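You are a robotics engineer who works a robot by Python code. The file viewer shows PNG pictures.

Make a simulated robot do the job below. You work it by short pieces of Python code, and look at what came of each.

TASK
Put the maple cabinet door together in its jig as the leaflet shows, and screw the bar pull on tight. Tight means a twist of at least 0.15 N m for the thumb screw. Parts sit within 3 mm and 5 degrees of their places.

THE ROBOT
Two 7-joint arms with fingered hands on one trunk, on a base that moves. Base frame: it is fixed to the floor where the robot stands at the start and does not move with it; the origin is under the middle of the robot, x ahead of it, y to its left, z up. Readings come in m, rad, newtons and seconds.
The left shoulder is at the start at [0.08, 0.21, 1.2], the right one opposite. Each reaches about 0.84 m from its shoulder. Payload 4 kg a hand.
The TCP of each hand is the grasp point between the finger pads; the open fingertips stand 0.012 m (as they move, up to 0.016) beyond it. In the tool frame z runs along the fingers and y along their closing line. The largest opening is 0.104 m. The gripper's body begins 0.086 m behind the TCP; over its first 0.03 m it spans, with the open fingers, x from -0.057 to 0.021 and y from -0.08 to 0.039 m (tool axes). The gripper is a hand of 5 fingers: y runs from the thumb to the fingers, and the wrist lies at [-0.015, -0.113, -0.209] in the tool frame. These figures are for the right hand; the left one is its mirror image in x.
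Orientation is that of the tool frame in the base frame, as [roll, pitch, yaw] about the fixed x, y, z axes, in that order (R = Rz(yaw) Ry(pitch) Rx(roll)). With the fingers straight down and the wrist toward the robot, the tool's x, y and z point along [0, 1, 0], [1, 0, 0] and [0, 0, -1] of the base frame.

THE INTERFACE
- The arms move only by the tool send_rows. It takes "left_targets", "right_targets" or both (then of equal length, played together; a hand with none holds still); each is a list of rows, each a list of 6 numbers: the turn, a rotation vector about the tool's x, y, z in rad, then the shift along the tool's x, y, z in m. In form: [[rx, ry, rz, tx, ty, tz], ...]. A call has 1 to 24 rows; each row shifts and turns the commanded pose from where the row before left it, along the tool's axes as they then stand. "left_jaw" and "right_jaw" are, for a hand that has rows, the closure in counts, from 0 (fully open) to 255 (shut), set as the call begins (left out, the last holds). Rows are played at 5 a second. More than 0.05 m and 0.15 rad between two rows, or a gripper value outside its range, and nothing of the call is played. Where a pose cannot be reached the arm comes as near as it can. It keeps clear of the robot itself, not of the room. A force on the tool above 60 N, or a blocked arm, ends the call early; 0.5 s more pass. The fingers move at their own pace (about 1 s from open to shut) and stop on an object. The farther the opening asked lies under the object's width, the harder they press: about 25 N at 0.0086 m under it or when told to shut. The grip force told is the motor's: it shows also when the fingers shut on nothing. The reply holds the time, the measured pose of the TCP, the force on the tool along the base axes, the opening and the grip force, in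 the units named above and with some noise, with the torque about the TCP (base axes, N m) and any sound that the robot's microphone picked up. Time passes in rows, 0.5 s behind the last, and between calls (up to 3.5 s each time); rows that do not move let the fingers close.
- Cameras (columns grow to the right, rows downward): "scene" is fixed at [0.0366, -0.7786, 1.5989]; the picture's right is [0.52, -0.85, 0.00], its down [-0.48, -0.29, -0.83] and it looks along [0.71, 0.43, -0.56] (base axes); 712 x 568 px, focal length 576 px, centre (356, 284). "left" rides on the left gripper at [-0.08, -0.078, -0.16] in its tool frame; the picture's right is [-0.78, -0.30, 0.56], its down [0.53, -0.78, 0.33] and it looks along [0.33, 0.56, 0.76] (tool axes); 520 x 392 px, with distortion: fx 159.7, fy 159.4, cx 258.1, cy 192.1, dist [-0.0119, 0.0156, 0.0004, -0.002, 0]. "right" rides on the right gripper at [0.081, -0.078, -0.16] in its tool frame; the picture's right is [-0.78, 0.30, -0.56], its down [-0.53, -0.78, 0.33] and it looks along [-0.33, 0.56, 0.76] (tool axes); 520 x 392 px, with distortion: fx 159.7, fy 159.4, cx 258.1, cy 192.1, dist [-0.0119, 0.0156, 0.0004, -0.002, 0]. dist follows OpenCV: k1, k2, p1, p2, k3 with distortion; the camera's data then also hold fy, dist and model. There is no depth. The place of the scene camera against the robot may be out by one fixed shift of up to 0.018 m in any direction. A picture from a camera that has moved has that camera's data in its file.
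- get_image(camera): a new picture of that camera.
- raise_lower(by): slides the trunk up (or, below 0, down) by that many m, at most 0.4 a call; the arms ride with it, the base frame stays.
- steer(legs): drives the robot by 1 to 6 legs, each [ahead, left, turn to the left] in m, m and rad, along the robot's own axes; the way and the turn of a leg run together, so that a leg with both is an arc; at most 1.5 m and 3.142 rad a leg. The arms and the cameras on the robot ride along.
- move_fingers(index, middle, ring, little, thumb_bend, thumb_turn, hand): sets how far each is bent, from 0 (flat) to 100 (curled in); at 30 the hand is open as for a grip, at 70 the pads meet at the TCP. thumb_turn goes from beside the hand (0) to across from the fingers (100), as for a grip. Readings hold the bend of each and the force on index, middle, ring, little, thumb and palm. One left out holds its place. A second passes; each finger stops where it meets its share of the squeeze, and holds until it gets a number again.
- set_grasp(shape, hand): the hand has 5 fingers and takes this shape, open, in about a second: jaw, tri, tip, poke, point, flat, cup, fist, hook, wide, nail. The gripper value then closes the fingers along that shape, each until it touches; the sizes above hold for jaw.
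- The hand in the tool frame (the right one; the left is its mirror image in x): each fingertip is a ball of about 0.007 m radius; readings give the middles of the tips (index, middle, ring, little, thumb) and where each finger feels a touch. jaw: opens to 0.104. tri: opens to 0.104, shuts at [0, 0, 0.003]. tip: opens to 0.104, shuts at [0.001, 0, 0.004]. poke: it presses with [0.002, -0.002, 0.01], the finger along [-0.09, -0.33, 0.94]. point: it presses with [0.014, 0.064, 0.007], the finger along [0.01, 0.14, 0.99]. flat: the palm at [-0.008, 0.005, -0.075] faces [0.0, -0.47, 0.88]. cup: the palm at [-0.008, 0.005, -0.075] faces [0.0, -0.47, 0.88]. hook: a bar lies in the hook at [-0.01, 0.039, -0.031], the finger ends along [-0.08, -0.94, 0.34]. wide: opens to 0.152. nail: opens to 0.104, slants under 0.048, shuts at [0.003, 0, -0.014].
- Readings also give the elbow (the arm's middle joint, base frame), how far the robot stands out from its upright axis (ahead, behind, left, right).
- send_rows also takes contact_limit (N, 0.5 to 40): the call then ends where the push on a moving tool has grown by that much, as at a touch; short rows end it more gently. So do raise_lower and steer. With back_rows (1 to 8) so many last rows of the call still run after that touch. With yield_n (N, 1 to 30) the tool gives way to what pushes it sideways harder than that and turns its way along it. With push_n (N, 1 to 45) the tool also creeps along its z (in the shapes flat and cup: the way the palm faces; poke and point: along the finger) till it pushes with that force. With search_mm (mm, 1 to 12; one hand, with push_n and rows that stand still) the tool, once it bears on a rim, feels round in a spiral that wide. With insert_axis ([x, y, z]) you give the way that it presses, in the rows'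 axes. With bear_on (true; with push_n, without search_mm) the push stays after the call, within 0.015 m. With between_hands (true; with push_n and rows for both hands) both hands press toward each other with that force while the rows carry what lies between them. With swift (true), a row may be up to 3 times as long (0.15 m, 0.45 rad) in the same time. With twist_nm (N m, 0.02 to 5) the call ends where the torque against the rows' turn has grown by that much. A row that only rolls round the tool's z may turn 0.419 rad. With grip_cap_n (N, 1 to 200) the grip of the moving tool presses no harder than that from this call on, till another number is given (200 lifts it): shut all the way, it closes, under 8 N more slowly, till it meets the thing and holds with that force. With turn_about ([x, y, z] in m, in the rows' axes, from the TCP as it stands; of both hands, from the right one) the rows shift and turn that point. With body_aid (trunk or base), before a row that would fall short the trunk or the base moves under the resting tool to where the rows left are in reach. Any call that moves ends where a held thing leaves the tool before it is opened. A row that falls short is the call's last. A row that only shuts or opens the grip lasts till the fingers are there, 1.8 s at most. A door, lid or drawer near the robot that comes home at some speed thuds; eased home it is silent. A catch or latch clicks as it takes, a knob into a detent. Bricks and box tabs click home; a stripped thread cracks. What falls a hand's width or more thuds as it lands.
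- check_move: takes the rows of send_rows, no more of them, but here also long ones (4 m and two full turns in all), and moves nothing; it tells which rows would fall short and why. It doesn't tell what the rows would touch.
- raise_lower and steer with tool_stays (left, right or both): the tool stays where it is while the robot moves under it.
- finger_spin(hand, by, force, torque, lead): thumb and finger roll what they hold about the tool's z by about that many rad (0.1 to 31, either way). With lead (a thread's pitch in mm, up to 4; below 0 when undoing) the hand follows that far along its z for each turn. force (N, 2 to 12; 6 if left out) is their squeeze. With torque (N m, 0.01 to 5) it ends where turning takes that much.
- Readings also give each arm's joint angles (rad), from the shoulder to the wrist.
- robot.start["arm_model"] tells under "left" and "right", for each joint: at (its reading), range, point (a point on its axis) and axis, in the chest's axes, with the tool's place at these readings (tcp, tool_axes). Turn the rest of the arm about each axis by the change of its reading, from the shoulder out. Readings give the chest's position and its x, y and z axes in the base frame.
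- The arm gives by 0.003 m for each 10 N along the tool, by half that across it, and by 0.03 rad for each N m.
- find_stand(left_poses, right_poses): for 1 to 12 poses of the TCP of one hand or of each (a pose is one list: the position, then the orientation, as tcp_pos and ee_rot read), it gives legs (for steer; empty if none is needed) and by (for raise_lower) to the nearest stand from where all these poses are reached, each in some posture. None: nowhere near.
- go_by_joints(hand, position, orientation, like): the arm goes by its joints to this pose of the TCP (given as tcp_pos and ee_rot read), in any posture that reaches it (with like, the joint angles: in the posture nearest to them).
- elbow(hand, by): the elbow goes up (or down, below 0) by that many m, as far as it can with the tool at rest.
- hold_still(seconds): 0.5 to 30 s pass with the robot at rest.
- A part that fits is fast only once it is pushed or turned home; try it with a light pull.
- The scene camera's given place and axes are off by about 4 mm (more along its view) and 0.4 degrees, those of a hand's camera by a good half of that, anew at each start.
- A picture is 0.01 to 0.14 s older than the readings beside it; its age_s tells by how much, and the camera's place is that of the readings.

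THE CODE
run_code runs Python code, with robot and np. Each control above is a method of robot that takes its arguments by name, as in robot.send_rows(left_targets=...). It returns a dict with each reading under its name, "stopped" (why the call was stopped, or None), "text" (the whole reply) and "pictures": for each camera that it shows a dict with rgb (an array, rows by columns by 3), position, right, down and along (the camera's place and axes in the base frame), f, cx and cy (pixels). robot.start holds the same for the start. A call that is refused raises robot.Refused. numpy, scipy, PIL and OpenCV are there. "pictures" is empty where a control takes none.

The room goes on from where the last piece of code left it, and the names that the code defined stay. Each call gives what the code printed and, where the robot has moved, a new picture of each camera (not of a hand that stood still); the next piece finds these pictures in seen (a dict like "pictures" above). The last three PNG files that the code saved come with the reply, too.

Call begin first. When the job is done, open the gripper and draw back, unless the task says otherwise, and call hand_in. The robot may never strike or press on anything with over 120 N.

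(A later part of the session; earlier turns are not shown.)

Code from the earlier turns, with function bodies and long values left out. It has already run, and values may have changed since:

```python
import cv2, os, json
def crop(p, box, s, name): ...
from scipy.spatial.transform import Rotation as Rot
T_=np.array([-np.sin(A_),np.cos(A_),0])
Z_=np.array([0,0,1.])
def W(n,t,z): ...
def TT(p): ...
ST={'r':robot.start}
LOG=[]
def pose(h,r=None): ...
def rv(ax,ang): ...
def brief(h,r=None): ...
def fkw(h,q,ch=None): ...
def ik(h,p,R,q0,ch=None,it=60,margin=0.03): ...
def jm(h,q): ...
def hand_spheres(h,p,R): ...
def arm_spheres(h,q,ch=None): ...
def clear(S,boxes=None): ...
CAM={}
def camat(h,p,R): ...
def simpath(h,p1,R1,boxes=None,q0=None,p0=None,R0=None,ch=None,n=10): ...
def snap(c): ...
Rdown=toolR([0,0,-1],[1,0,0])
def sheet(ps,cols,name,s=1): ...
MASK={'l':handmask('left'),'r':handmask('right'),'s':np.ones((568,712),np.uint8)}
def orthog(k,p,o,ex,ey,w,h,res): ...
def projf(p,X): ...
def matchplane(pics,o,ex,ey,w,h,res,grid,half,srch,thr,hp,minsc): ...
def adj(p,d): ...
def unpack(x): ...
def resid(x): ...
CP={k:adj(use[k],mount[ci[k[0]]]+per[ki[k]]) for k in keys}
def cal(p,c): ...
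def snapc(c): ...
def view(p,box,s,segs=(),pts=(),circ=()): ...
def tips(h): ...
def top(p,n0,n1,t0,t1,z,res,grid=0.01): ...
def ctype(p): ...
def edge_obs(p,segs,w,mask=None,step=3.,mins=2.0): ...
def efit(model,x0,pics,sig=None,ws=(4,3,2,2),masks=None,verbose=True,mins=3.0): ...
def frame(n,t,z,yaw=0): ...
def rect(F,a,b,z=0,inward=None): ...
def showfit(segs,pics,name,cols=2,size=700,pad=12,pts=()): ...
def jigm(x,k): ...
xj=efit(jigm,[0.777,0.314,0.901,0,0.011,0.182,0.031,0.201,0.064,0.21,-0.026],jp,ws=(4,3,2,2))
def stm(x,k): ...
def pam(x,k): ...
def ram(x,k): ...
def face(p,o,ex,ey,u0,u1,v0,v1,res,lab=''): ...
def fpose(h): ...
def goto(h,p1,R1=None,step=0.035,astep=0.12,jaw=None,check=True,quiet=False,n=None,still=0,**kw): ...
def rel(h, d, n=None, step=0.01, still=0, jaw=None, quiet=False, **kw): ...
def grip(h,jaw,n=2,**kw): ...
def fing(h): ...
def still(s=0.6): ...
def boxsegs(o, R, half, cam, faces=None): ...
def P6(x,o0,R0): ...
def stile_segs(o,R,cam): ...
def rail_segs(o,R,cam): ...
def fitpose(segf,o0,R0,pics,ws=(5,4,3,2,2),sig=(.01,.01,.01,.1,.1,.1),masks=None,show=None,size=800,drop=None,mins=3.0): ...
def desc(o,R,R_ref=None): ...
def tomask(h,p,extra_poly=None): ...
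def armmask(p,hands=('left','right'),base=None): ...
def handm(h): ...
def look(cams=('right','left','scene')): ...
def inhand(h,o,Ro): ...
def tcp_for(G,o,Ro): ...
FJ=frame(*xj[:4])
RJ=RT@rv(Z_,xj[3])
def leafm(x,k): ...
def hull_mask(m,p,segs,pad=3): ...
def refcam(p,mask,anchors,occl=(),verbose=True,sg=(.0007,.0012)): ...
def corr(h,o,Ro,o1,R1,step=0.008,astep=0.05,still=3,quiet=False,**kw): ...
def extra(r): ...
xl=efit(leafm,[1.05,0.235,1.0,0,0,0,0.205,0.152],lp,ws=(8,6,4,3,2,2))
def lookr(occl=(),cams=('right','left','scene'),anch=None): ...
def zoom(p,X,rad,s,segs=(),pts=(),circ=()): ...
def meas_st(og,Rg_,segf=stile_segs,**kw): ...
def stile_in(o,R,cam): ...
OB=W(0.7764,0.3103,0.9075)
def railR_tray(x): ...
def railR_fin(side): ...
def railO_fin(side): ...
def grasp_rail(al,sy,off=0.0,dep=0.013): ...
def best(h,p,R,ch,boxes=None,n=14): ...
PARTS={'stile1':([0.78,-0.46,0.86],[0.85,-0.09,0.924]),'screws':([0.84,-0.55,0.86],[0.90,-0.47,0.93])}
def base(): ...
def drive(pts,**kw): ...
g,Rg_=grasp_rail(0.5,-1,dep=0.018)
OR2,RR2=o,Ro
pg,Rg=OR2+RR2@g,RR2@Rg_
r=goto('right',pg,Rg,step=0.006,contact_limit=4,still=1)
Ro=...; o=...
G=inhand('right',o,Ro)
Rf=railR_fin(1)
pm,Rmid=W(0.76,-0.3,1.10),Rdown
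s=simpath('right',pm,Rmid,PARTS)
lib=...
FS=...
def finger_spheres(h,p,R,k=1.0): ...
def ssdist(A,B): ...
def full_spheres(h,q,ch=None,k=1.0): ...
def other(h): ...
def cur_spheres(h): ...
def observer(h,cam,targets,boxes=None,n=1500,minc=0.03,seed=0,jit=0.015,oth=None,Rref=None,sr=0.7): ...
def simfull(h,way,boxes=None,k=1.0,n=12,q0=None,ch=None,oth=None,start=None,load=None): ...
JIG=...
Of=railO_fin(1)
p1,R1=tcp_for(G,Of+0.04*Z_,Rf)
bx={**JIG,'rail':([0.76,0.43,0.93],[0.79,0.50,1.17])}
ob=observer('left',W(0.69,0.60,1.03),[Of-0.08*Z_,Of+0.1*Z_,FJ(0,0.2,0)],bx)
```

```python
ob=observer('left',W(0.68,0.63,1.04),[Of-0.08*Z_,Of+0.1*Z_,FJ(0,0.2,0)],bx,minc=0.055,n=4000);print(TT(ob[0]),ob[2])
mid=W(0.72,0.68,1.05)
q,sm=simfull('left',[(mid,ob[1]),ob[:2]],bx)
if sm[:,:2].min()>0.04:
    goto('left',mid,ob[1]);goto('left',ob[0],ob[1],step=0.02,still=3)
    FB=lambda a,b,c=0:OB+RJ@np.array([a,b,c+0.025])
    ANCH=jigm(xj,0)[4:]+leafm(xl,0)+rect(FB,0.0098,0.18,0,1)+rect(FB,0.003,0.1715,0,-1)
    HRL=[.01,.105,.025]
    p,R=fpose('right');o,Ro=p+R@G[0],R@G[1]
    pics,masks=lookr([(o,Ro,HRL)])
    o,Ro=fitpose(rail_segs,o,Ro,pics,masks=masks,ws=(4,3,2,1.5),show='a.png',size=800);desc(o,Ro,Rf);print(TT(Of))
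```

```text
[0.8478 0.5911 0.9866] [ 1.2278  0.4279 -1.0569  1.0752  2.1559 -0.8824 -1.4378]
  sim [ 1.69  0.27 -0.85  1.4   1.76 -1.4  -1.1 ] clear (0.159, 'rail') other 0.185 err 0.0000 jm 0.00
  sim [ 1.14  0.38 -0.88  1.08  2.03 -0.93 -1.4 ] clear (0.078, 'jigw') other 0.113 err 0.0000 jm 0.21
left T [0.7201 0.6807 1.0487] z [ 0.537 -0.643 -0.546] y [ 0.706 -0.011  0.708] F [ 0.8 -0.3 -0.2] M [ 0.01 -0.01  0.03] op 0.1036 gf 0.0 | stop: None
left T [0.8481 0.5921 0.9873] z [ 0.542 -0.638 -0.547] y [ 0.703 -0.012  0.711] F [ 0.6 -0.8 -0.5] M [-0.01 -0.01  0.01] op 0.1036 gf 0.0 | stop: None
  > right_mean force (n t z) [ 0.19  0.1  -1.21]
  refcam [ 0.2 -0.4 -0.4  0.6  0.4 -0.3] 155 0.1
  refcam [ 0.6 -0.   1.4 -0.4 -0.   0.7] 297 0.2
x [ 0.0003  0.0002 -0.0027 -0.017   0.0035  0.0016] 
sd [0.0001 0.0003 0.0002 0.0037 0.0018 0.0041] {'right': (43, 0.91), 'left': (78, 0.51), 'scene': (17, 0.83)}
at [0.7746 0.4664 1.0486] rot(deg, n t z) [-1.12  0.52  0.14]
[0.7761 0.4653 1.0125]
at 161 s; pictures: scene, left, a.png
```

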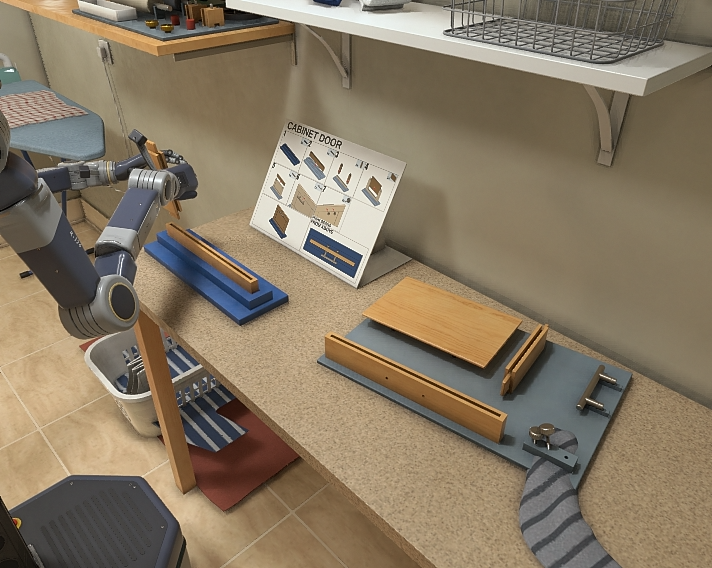

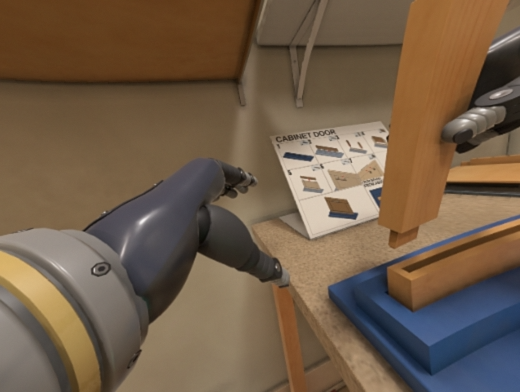

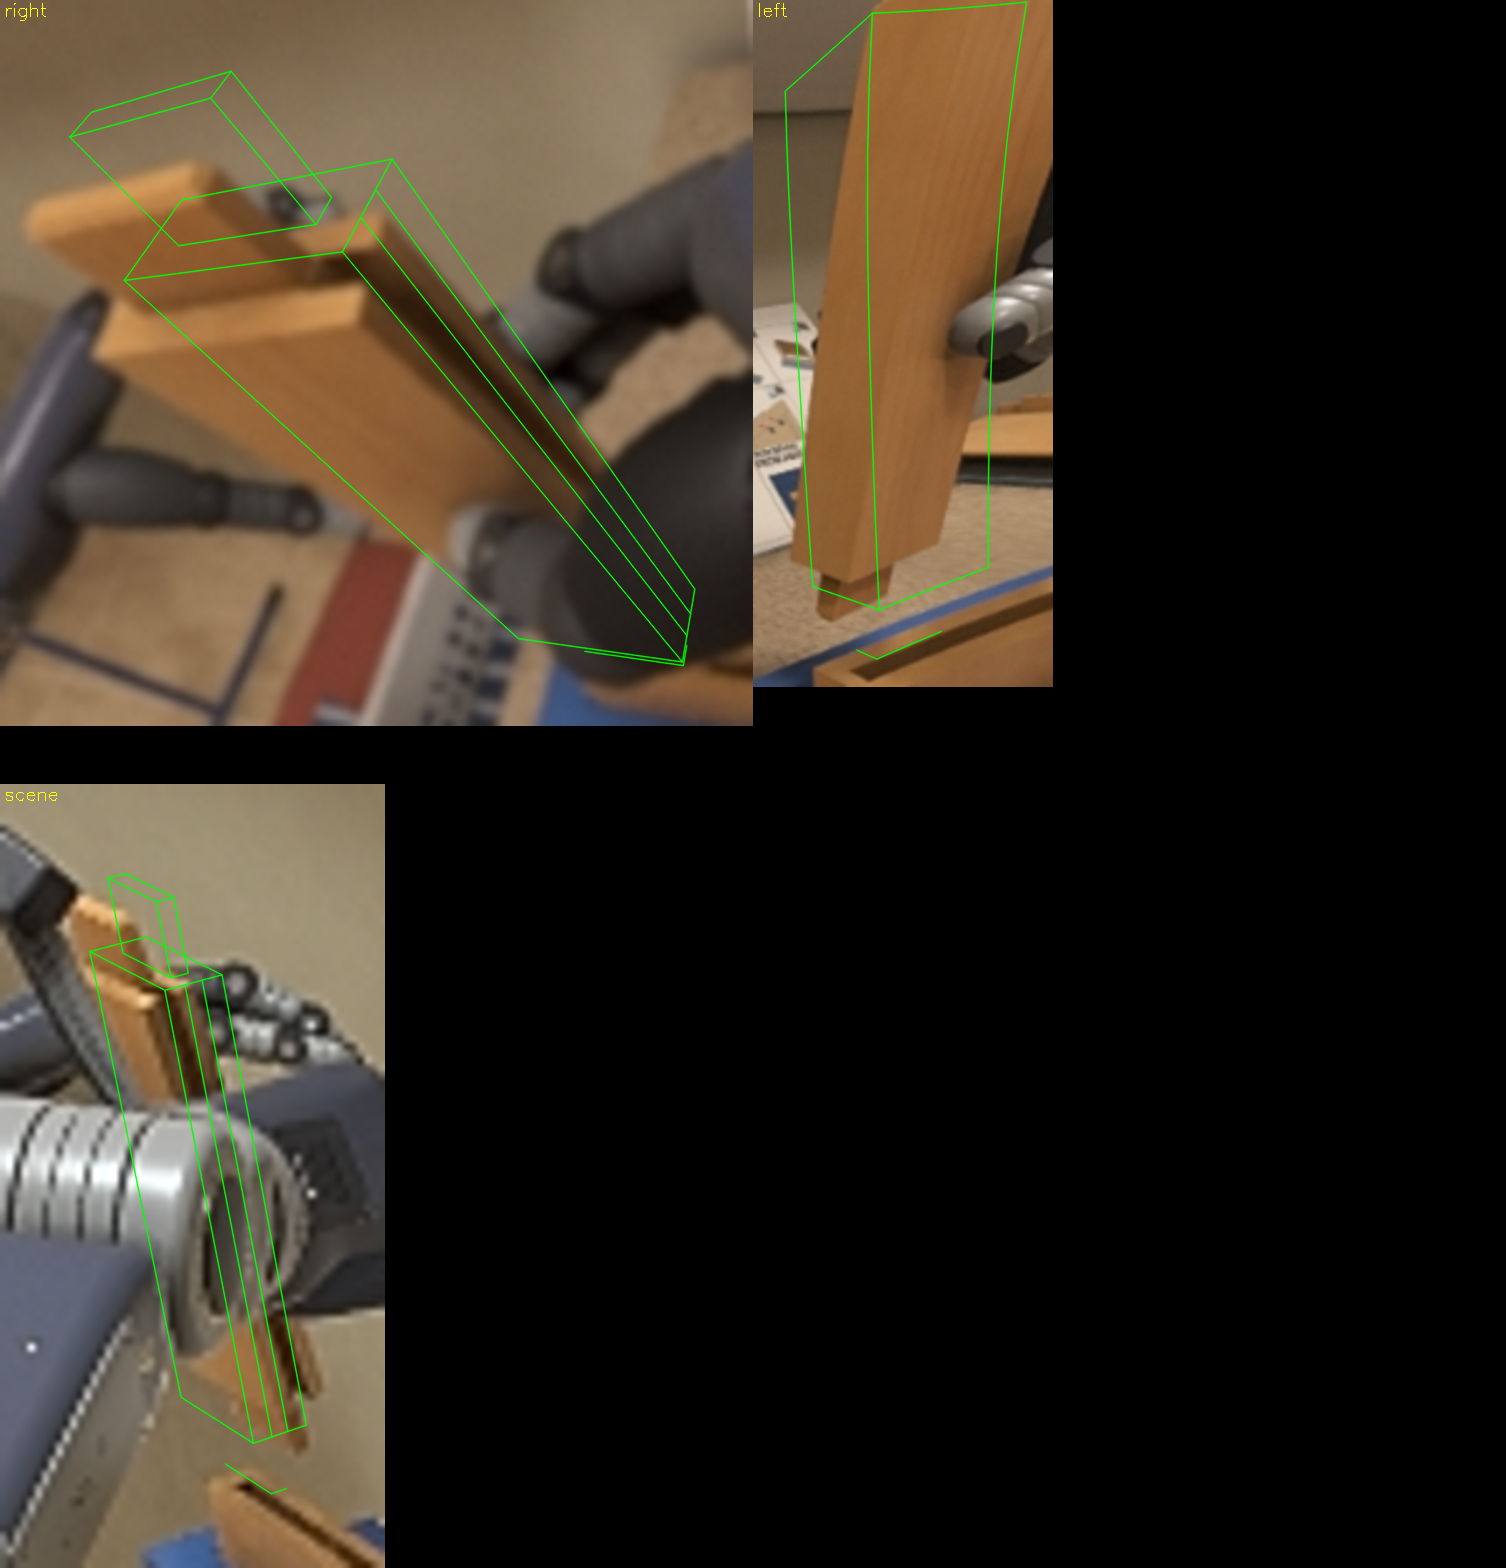

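```python
for L in LOG[-9:]:print(L['time'],L['right_finger forces'],L['right_bend'],(np.array(L['right_fingertips'])[[0,1,4]]*1000).round(1).tolist(),L['right_opening'],L['right_ft_force'],L.get('right_touch'))
o,Ro=p+R@G[0],rv(T_,-0.22)@R@G[1]
pics,masks=lookr([(o,Ro,HRL)])
o,Ro=fitpose(rail_segs,o,Ro,pics,masks=masks,ws=(10,8,6,4,3,2,1.5),show='a.png',size=800,sig=(.004,.004,.004,.1,.1,.1));desc(o,Ro,Rf);print(TT(Of))
```

```text
139.5 [11.5, 11.9, 0.0, 0.1, 23.5, 0.0] [66.0, 66.0, 100.0, 100.0, 63.0, 100.0] [[7.6, 12.5, 3.0], [-7.8, 11.6, 3.3], [0.9, -14.8, 2.1]] 0.0132 [-0.7, -0.9, -1.1] [[0.0079, 0.0086, 0.0035], [-0.0078, 0.0079, 0.0035], None, None, [0.0003, -0.011, 0.0023]]
141.5 [11.5, 12.0, 0.1, 0.1, 23.5, 0.0] [66.0, 66.0, 100.0, 100.0, 63.0, 100.0] [[7.6, 12.5, 3.0], [-7.8, 11.6, 3.3], [0.9, -14.8, 2.1]] 0.0132 [-0.4, 0.0, -0.9] [[0.0079, 0.009, 0.0041], [-0.008, 0.0082, 0.0044], None, None, [0.0004, -0.0113, 0.0017]]
145.9 [11.1, 12.4, 0.0, 0.0, 23.5, 0.0] [66.0, 66.0, 100.0, 100.0, 63.0, 100.0] [[8.6, 12.9, 3.9], [-7.8, 11.6, 3.3], [0.9, -14.8, 2.1]] 0.0123 [0.8, -0.8, -0.5] [[0.0087, 0.0077, 0.0039], [-0.0084, 0.0087, 0.004], None, None, [0.0001, -0.0105, 0.0022]]
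147.2 [11.2, 12.3, 0.0, 0.0, 23.6, 0.0] [66.0, 66.0, 100.0, 100.0, 63.0, 100.0] [[8.6, 12.9, 3.9], [-7.8, 11.6, 3.3], [0.9, -14.8, 2.1]] 0.0123 [-0.1, -1.2, -1.0] [[0.0091, 0.0081, 0.0042], [-0.008, 0.0078, 0.0037], None, None, [-0.001, -0.0109, 0.0009]]
149.5 [11.2, 11.9, 0.1, 0.0, 22.8, 0.0] [66.0, 66.0, 100.0, 100.0, 63.0, 100.0] [[8.6, 12.9, 3.9], [-7.8, 11.6, 3.3], [1.0, -14.9, 2.2]] 0.0123 [1.2, -0.8, -0.5] [[0.0088, 0.0072, 0.0031], [-0.0084, 0.0084, 0.0034], None, None, [-0.0002, -0.0111, 0.0021]]
153.3 [11.9, 10.6, 0.0, 0.1, 22.4, 0.0] [66.0, 67.0, 100.0, 100.0, 63.0, 100.0] [[10.2, 12.4, 3.6], [-10.4, 11.4, 4.2], [2.4, -16.1, 3.1]] 0.0119 [0.5, 0.4, -1.7] [[0.0097, 0.008, 0.0037], [-0.0104, 0.0069, 0.0037], None, None, [0.0014, -0.0113, 0.0026]]
155.6 [12.3, 11.5, 0.0, 0.1, 23.8, 0.1] [67.0, 67.0, 100.0, 100.0, 62.0, 100.0] [[6.9, 11.7, 2.5], [-10.4, 11.4, 4.2], [-0.6, -15.3, 2.5]] 0.0135 [-0.1, 0.7, -0.8] [[0.0069, 0.009, 0.0024], [-0.0107, 0.0084, 0.0041], None, None, [0.0004, -0.0108, 0.0023]]
157.9 [12.1, 11.8, 0.0, 0.0, 23.9, 0.0] [67.0, 66.0, 100.0, 100.0, 62.0, 100.0] [[6.9, 11.7, 2.5], [-10.9, 11.6, 3.4], [-1.0, -14.7, 2.9]] 0.0135 [0.7, 0.1, -1.3] [[0.0068, 0.0083, 0.0027], [-0.0112, 0.0075, 0.0039], None, None, [-0.0009, -0.0107, 0.0021]]
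160.6 [10.4, 12.4, 0.0, 0.1, 23.0, 0.0] [68.0, 65.0, 100.0, 100.0, 63.0, 100.0] [[9.8, 9.9, 3.8], [-7.5, 13.4, 4.2], [-3.4, -15.1, 2.3]] 0.011 [0.1, 0.5, -1.4] [[0.0094, 0.0057, 0.0025], [-0.0088, 0.0089, 0.0036], None, None, [-0.0039, -0.0111, 0.0023]]
  refcam [ 0.2 -0.4 -0.4  0.6  0.4 -0.3] 155 0.1
  refcam [ 0.7  0.1  1.4 -0.  -0.3  0.6] 357 0.22
x [ 0.0003 -0.0062 -0.0011 -0.0304  0.0407  0.0518] 
sd [0.0001 0.0002 0.0002 0.0027 0.0012 0.0027] {'right': (57, 0.45), 'left': (150, 0.17), 'scene': (26, 0.34)}
at [0.7745 0.46   1.0503] rot(deg, n t z) [-1.57 -9.96  3.18]
[0.7761 0.4653 1.0125]
at 161 s; pictures: a.png
```

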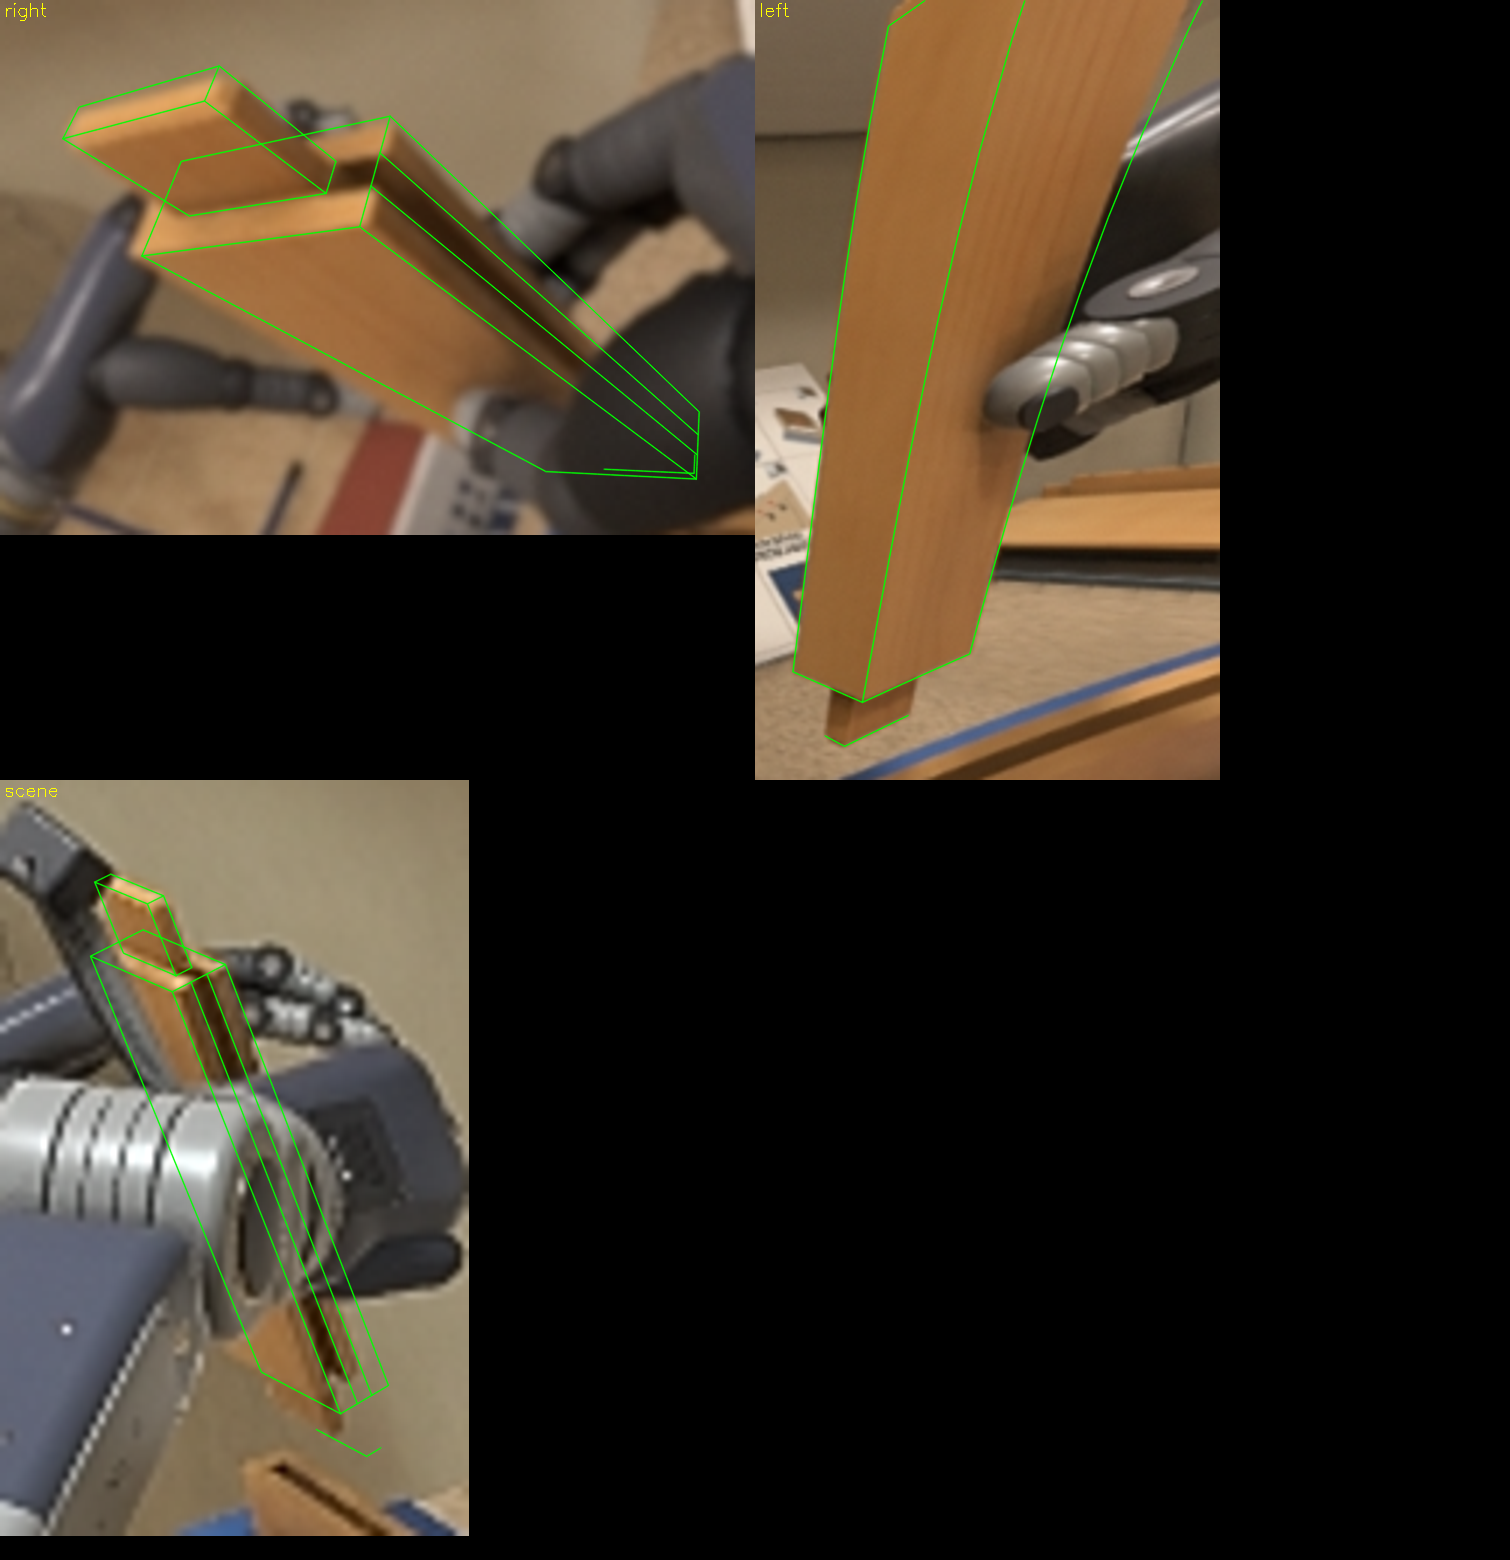

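```python
def meas_rail(h,og,Rg_,Rref,ws=(6,4,3,2,1.5),show=None,cams=('right','left','scene'),segf=rail_segs):
    pics,masks=lookr([(og,Rg_,[.014,.108,.028])],cams=cams)
    o,Ro=fitpose(segf,og,Rg_,pics,masks=masks,ws=ws,show=show,size=600,sig=(.004,.004,.004,.1,.1,.1));desc(o,Ro,Rref);return o,Ro
grip('right',220,n=3)
still(1.5);fing('right')
still(1.5);fing('right');brief('right')
```

```text
right T [0.7736 0.4591 1.0531] z [ 0.026  0.879 -0.477] y [ 1.    -0.027  0.005] F [0.5 0.3 0.1] M [0.02 0.01 0.  ] op 0.0173 gf 0.0 | stop: None
  > right_mean force (n t z) [-0.21  0.03 -0.8 ]
  fingers [0.0, 0.0, 0.1, 0.0, 0.0, 0.0] bend [67.0, 63.0, 100.0, 100.0, 62.0, 100.0] tips [[9.5, 12.1, 3.1], [-7.4, 14.6, 5.3], [-24.7, -5.5, -65.5], [-36.4, -5.6, -70.7], [-3.7, -17.3, 1.9]]
  fingers [0.0, 0.0, 0.0, 0.0, 0.1, 0.0] bend [64.0, 65.0, 95.0, 96.0, 65.0, 100.0] tips [[9.0, 13.4, 3.7], [-8.6, 13.8, 3.6], [-25.3, -7.3, -54.8], [-36.0, -7.7, -60.6], [-0.1, -14.6, 3.8]]
  fingers [0.1, 0.0, 0.0, 0.0, 0.0, 0.1] bend [64.0, 65.0, 95.0, 96.0, 65.0, 100.0] tips [[9.0, 13.4, 3.7], [-8.6, 13.8, 3.6], [-25.3, -7.3, -54.8], [-36.0, -7.7, -60.6], [-0.1, -14.6, 3.8]]
right T [0.7737 0.4593 1.0528] z [ 0.024  0.879 -0.477] y [ 1.    -0.025  0.005] F [-0.5  1.  -0.1] M [-0.01  0.05  0.  ] op 0.013 gf 0.0 | stop: None
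at 165 s; pictures: scene
```

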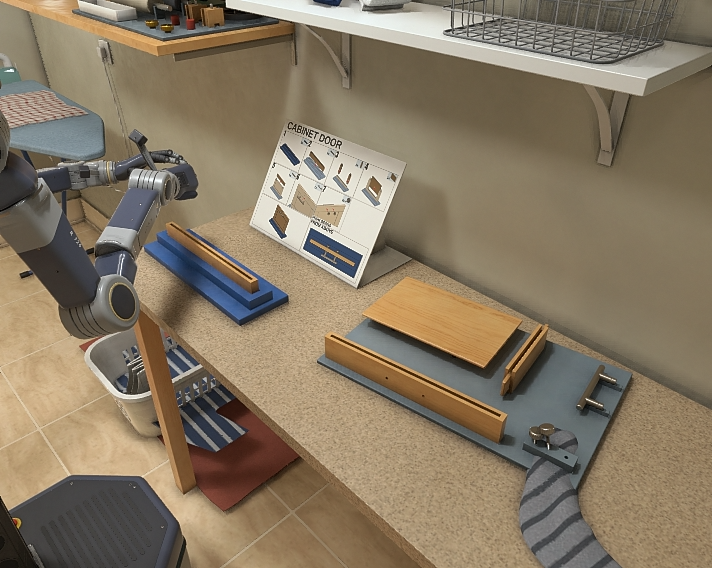

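```python
for L in LOG[-3:]:print([l for l in L['text'].split('\n') if l.split(':')[0] not in robot.start])
sheet([snap('right'),snap('left')],2,'a.png',1.7)
crop(snap('scene'),(40,180,320,520),4,'b.png')
```

```text
['left_mean force: [0.14, -0.14, -0.08]', 'right_mean force: [-0.2, 0.08, -0.8]', "right joints allow a turn about the tool's z of: [2.793, -5.061]"]
['left_mean force: [0.02, -0.02, -0.13]', 'right_mean force: [0.01, 0.06, -0.14]', 'heard: thud']
['left_mean force: [-0.07, -0.05, 0.04]', 'right_mean force: [-0.19, 0.2, -0.04]']
at 165 s; pictures: a.png, b.png
```

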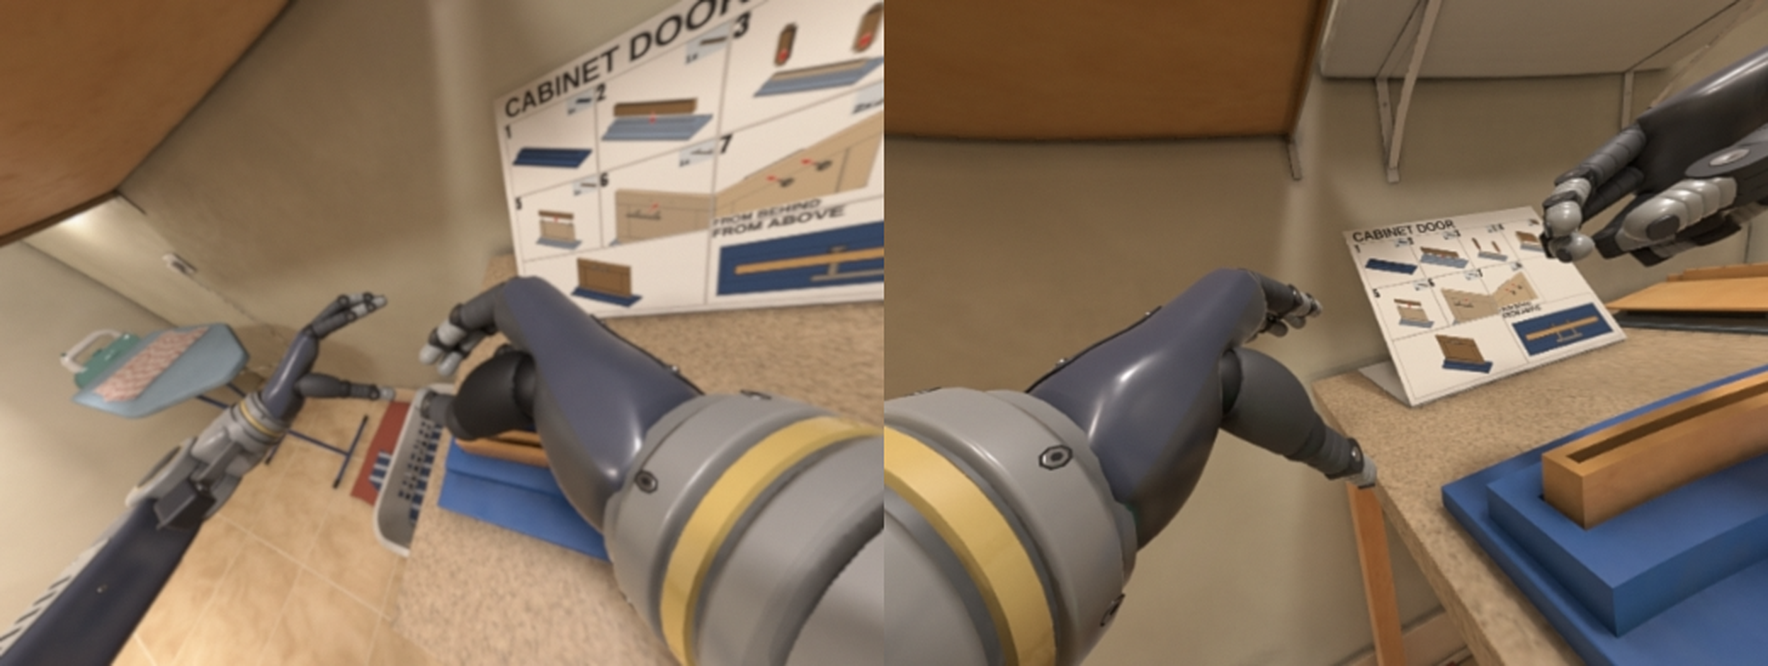

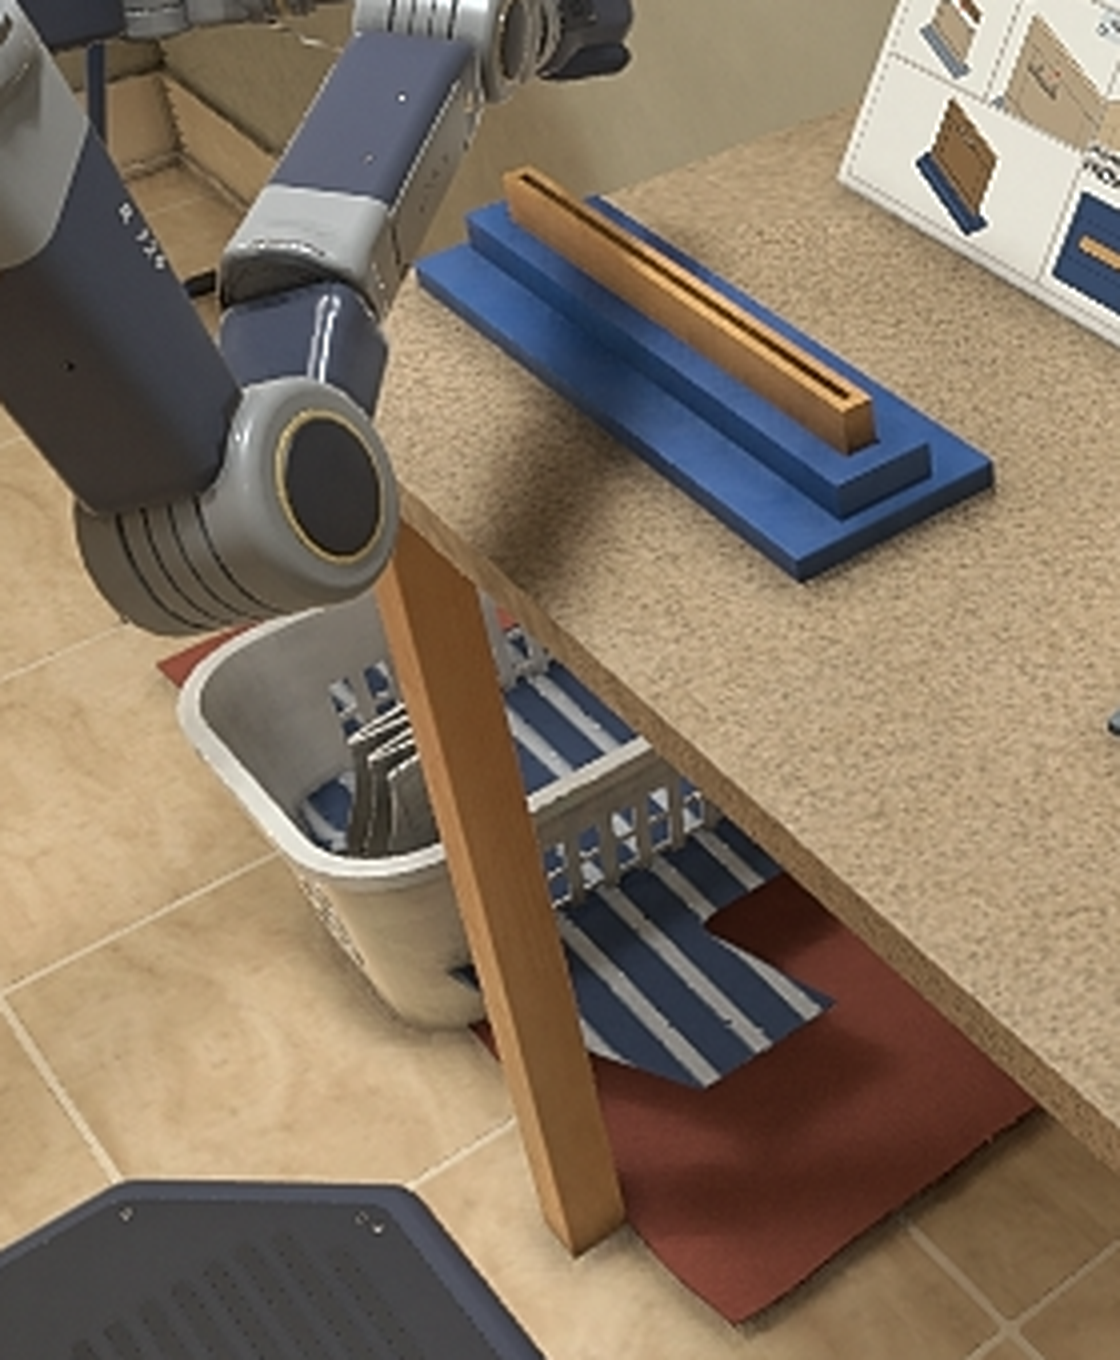

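```python
goto('right',W(0.70,0.20,1.10),Rdown,jaw=0)
Rl=rv(Z_,-0.3)@rv(T_,0.25)@Rdown;pl_=W(0.76,0.80,0.98)
simfull('left',[(W(0.78,0.72,1.02),pose('left')[1]),(pl_,Rl)],JIG)
goto('left',W(0.78,0.72,1.02));goto('left',pl_,Rl,still=2)
CP['fl0']=c=snapc('left');crop(c,(150,50,520,392),3.5,'a.png')
```

```text
right T [0.7002 0.1978 1.1003] z [ 0.002 -0.002 -1.   ] y [ 1.    -0.005  0.002] F [-0.1  0.2 -0.6] M [ 0.01 -0.02 -0.01] op 0.102 gf 0.1 | stop: None
  sim [ 1.27  0.46 -0.56  1.02  1.83 -1.35 -1.26] clear (0.089, 'jigw') other 0.281 err 0.0002 jm 0.59
  sim [ 1.19  0.88 -0.97  1.17  0.92 -1.4  -0.62] clear (0.076, 'woodshelf') other 0.289 err 0.0000 jm 0.53
left T [0.7793 0.72   1.0202] z [ 0.542 -0.638 -0.547] y [ 0.703 -0.012  0.711] F [ 0.8 -0.6 -0.3] M [ 0.01  0.   -0.02] op 0.1036 gf 0.1 | stop: None
left T [0.7616 0.8013 0.9802] z [-0.237  0.071 -0.969] y [ 0.927 -0.283 -0.248] F [-0.2 -0.1  0. ] M [-0.01 -0.03 -0.02] op 0.1036 gf 0.0 | stop: None
at 172 s; pictures: scene, right, left, a.png
```

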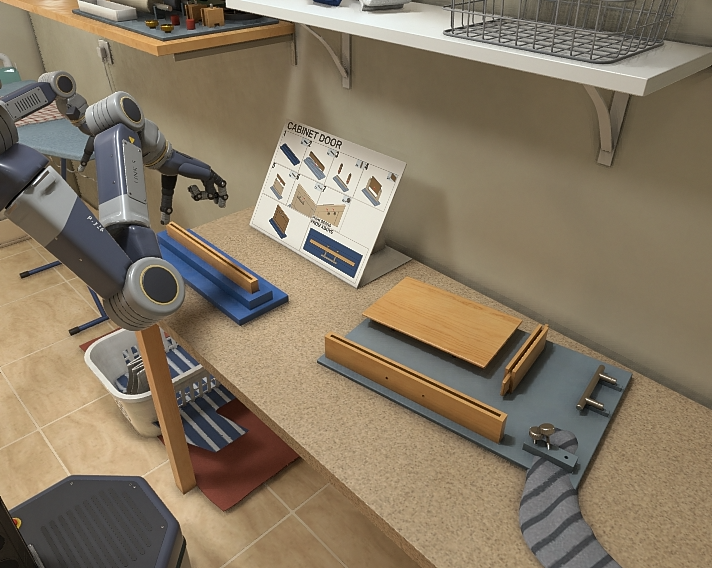

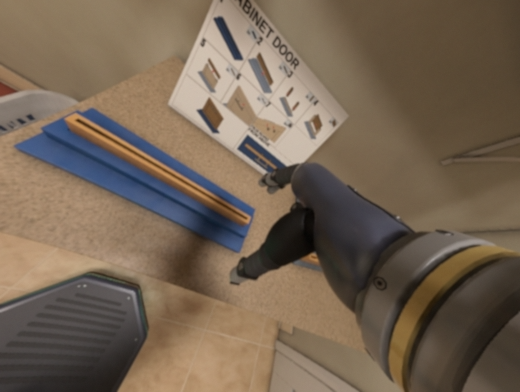

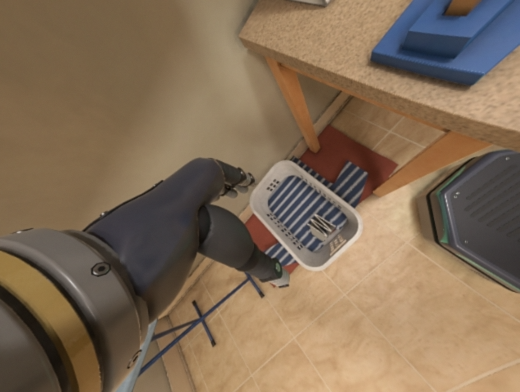

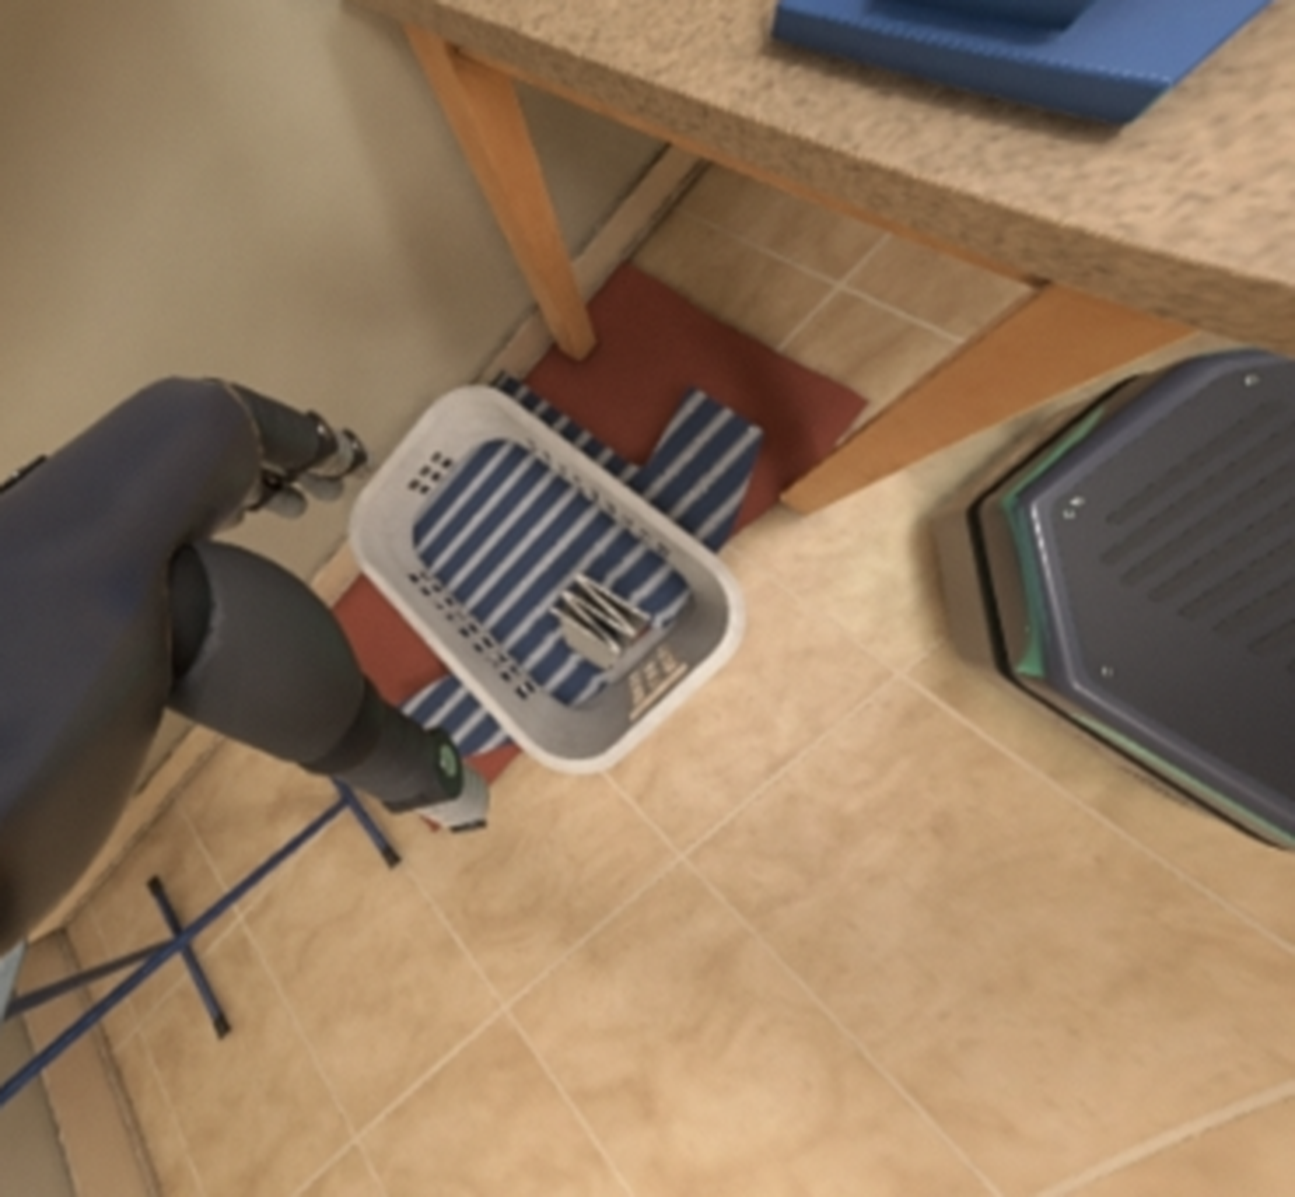

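```python
ims=[]
for i,(pl_,Rl) in enumerate([(W(0.55,0.75,1.0),rv(Z_,-1.3)@Rdown),(W(0.45,0.75,1.0),rv(Z_,0.9)@rv(T_,0.3)@Rdown)]):
    simfull('left',[(pl_,Rl)],JIG)
    r=goto('left',pl_,Rl,still=2)
    if r: CP['fl%d'%(i+1)]=c=snapc('left');ims.append(c)
sheet(ims,1,'a.png',2.2)
```

```text
sim [ 1.82  0.68 -1.11  1.58  1.3  -2.   -1.67] clear (0.088, 'woodshelf') other 0.299 err 0.0000 jm 0.01
left T [0.5486 0.7489 0.9999] z [ 0.007 -0.001 -1.   ] y [ 0.269 -0.963  0.003] F [0.6 0.2 0.7] M [ 0.01 -0.02  0.03] op 0.1036 gf 0.1 | stop: None
  > left_mean force (n t z) [-0.65 -0.07  0.15]
  sim [ 1.86 -0.11 -0.53  2.25  0.09 -1.84 -0.39] clear (0.19, 'table') other 0.262 err 0.0156 jm 0.00
NOT MOVED: left hand would fall short: row 2, 3, 4, 5, 6, 7, 8, 9 (row 2: joint 1, 6 at its end (1 is at the shoulder); short by 0.01 m and 0.175 rad; another posture of the arm reaches the last pose; with body_aid the robot looks for a place from which the rows are in reach)
left fingertips at the last pose, as now bent (base frame): [[0.676, 0.637, 0.98], [0.666, 0.651, 0.979], [0.658, 0.666, 0.982], [0.651, 0.68, 1.001], [0.583, 0.576, 1.015]]
at 174 s; pictures: scene, left, a.png
```

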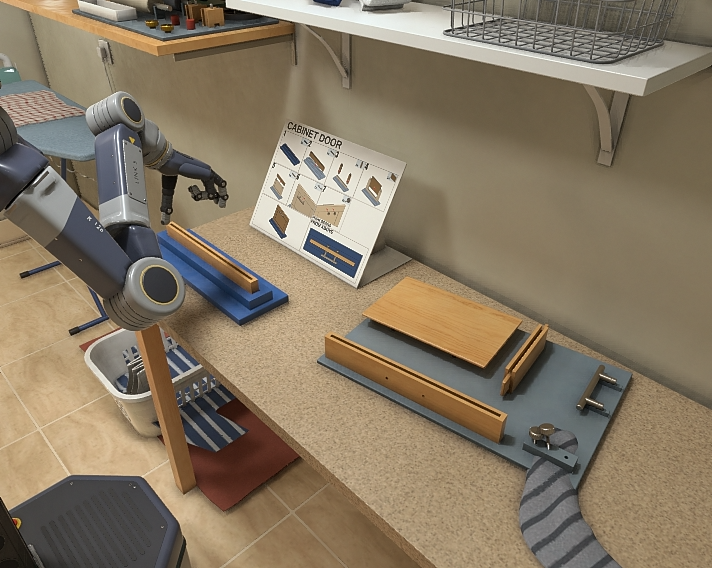

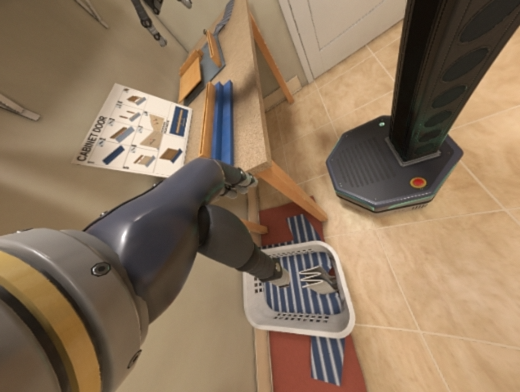

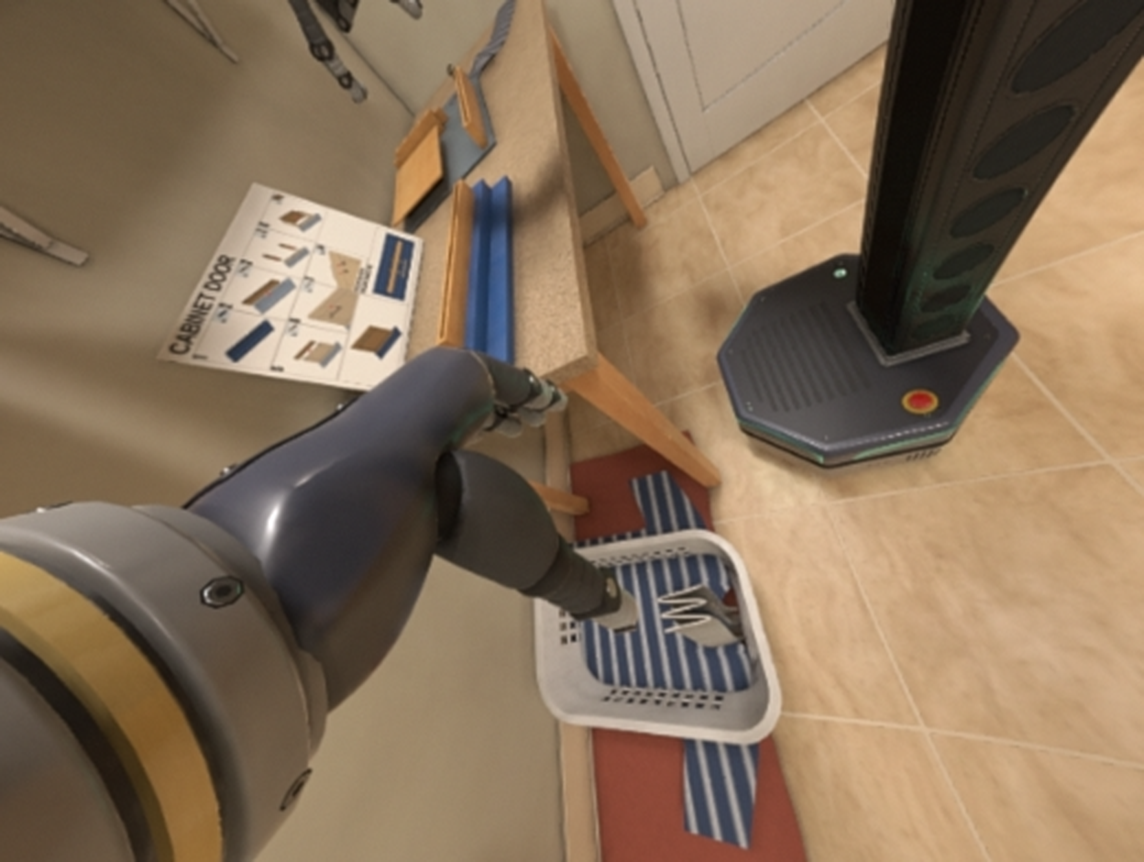

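```python
CP['fl2']=snapc('right')
simfull('left',[(W(0.62,0.72,1.1),Rdown),(W(0.50,0.78,1.1),rv(Z_,1.2)@rv(T_,0.1)@Rdown)],JIG)
goto('left',W(0.62,0.72,1.1),Rdown,still=2);CP['fl3']=snapc('left')
r=goto('left',W(0.50,0.78,1.1),rv(Z_,1.2)@rv(T_,0.1)@Rdown,still=2);CP['fl4']=snapc('left')
simfull('right',[(W(0.55,-0.08,1.1),rv(Z_,1.2)@Rdown)],JIG)
r=goto('right',W(0.55,-0.08,1.1),rv(Z_,1.2)@Rdown,still=2);CP['fl5']=snapc('right')
sheet([CP['fl3'],CP['fl4'],CP['fl5']],2,'a.png',1.8)
```

```text
sim [ 1.74  0.54 -0.97  2.15  0.86 -1.75 -0.25] clear (0.19, 'woodshelf') other 0.298 err 0.0000 jm 0.00
  sim [ 1.87  0.36 -1.07  2.37  0.17 -2.01  0.42] clear (0.199, 'woodshelf') other 0.293 err 0.0085 jm 0.00
left T [0.6202 0.7181 1.1013] z [-0.002 -0.    -1.   ] y [ 1.     0.002 -0.002] F [0.3 0.6 0.2] M [0.   0.02 0.01] op 0.1036 gf 0.1 | stop: None
NOT MOVED: left hand would fall short: row 7 (row 7: joint 1, 6 at its end (1 is at the shoulder); short by 0.01 m and 0.087 rad; another posture of the arm reaches the last pose; with body_aid the robot looks for a place from which the rows are in reach)
left fingertips at the last pose, as now bent (base frame): [[0.723, 0.67, 1.091], [0.71, 0.681, 1.09], [0.697, 0.692, 1.094], [0.684, 0.7, 1.113], [0.649, 0.58, 1.103]]
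  sim [ 1.84  0.92 -1.1   1.75  1.64 -1.98 -1.3 ] clear (0.154, 'bst') other 0.309 err 0.0001 jm 0.03
right T [ 0.5515 -0.0823  1.098 ] z [ 0.004  0.005 -1.   ] y [0.356 0.935 0.007] F [-0.1  0.1 -0.8] M [ 0.02  0.01 -0.02] op 0.102 gf 0.0 | stop: None
at 180 s; pictures: scene, right, left, a.png
```

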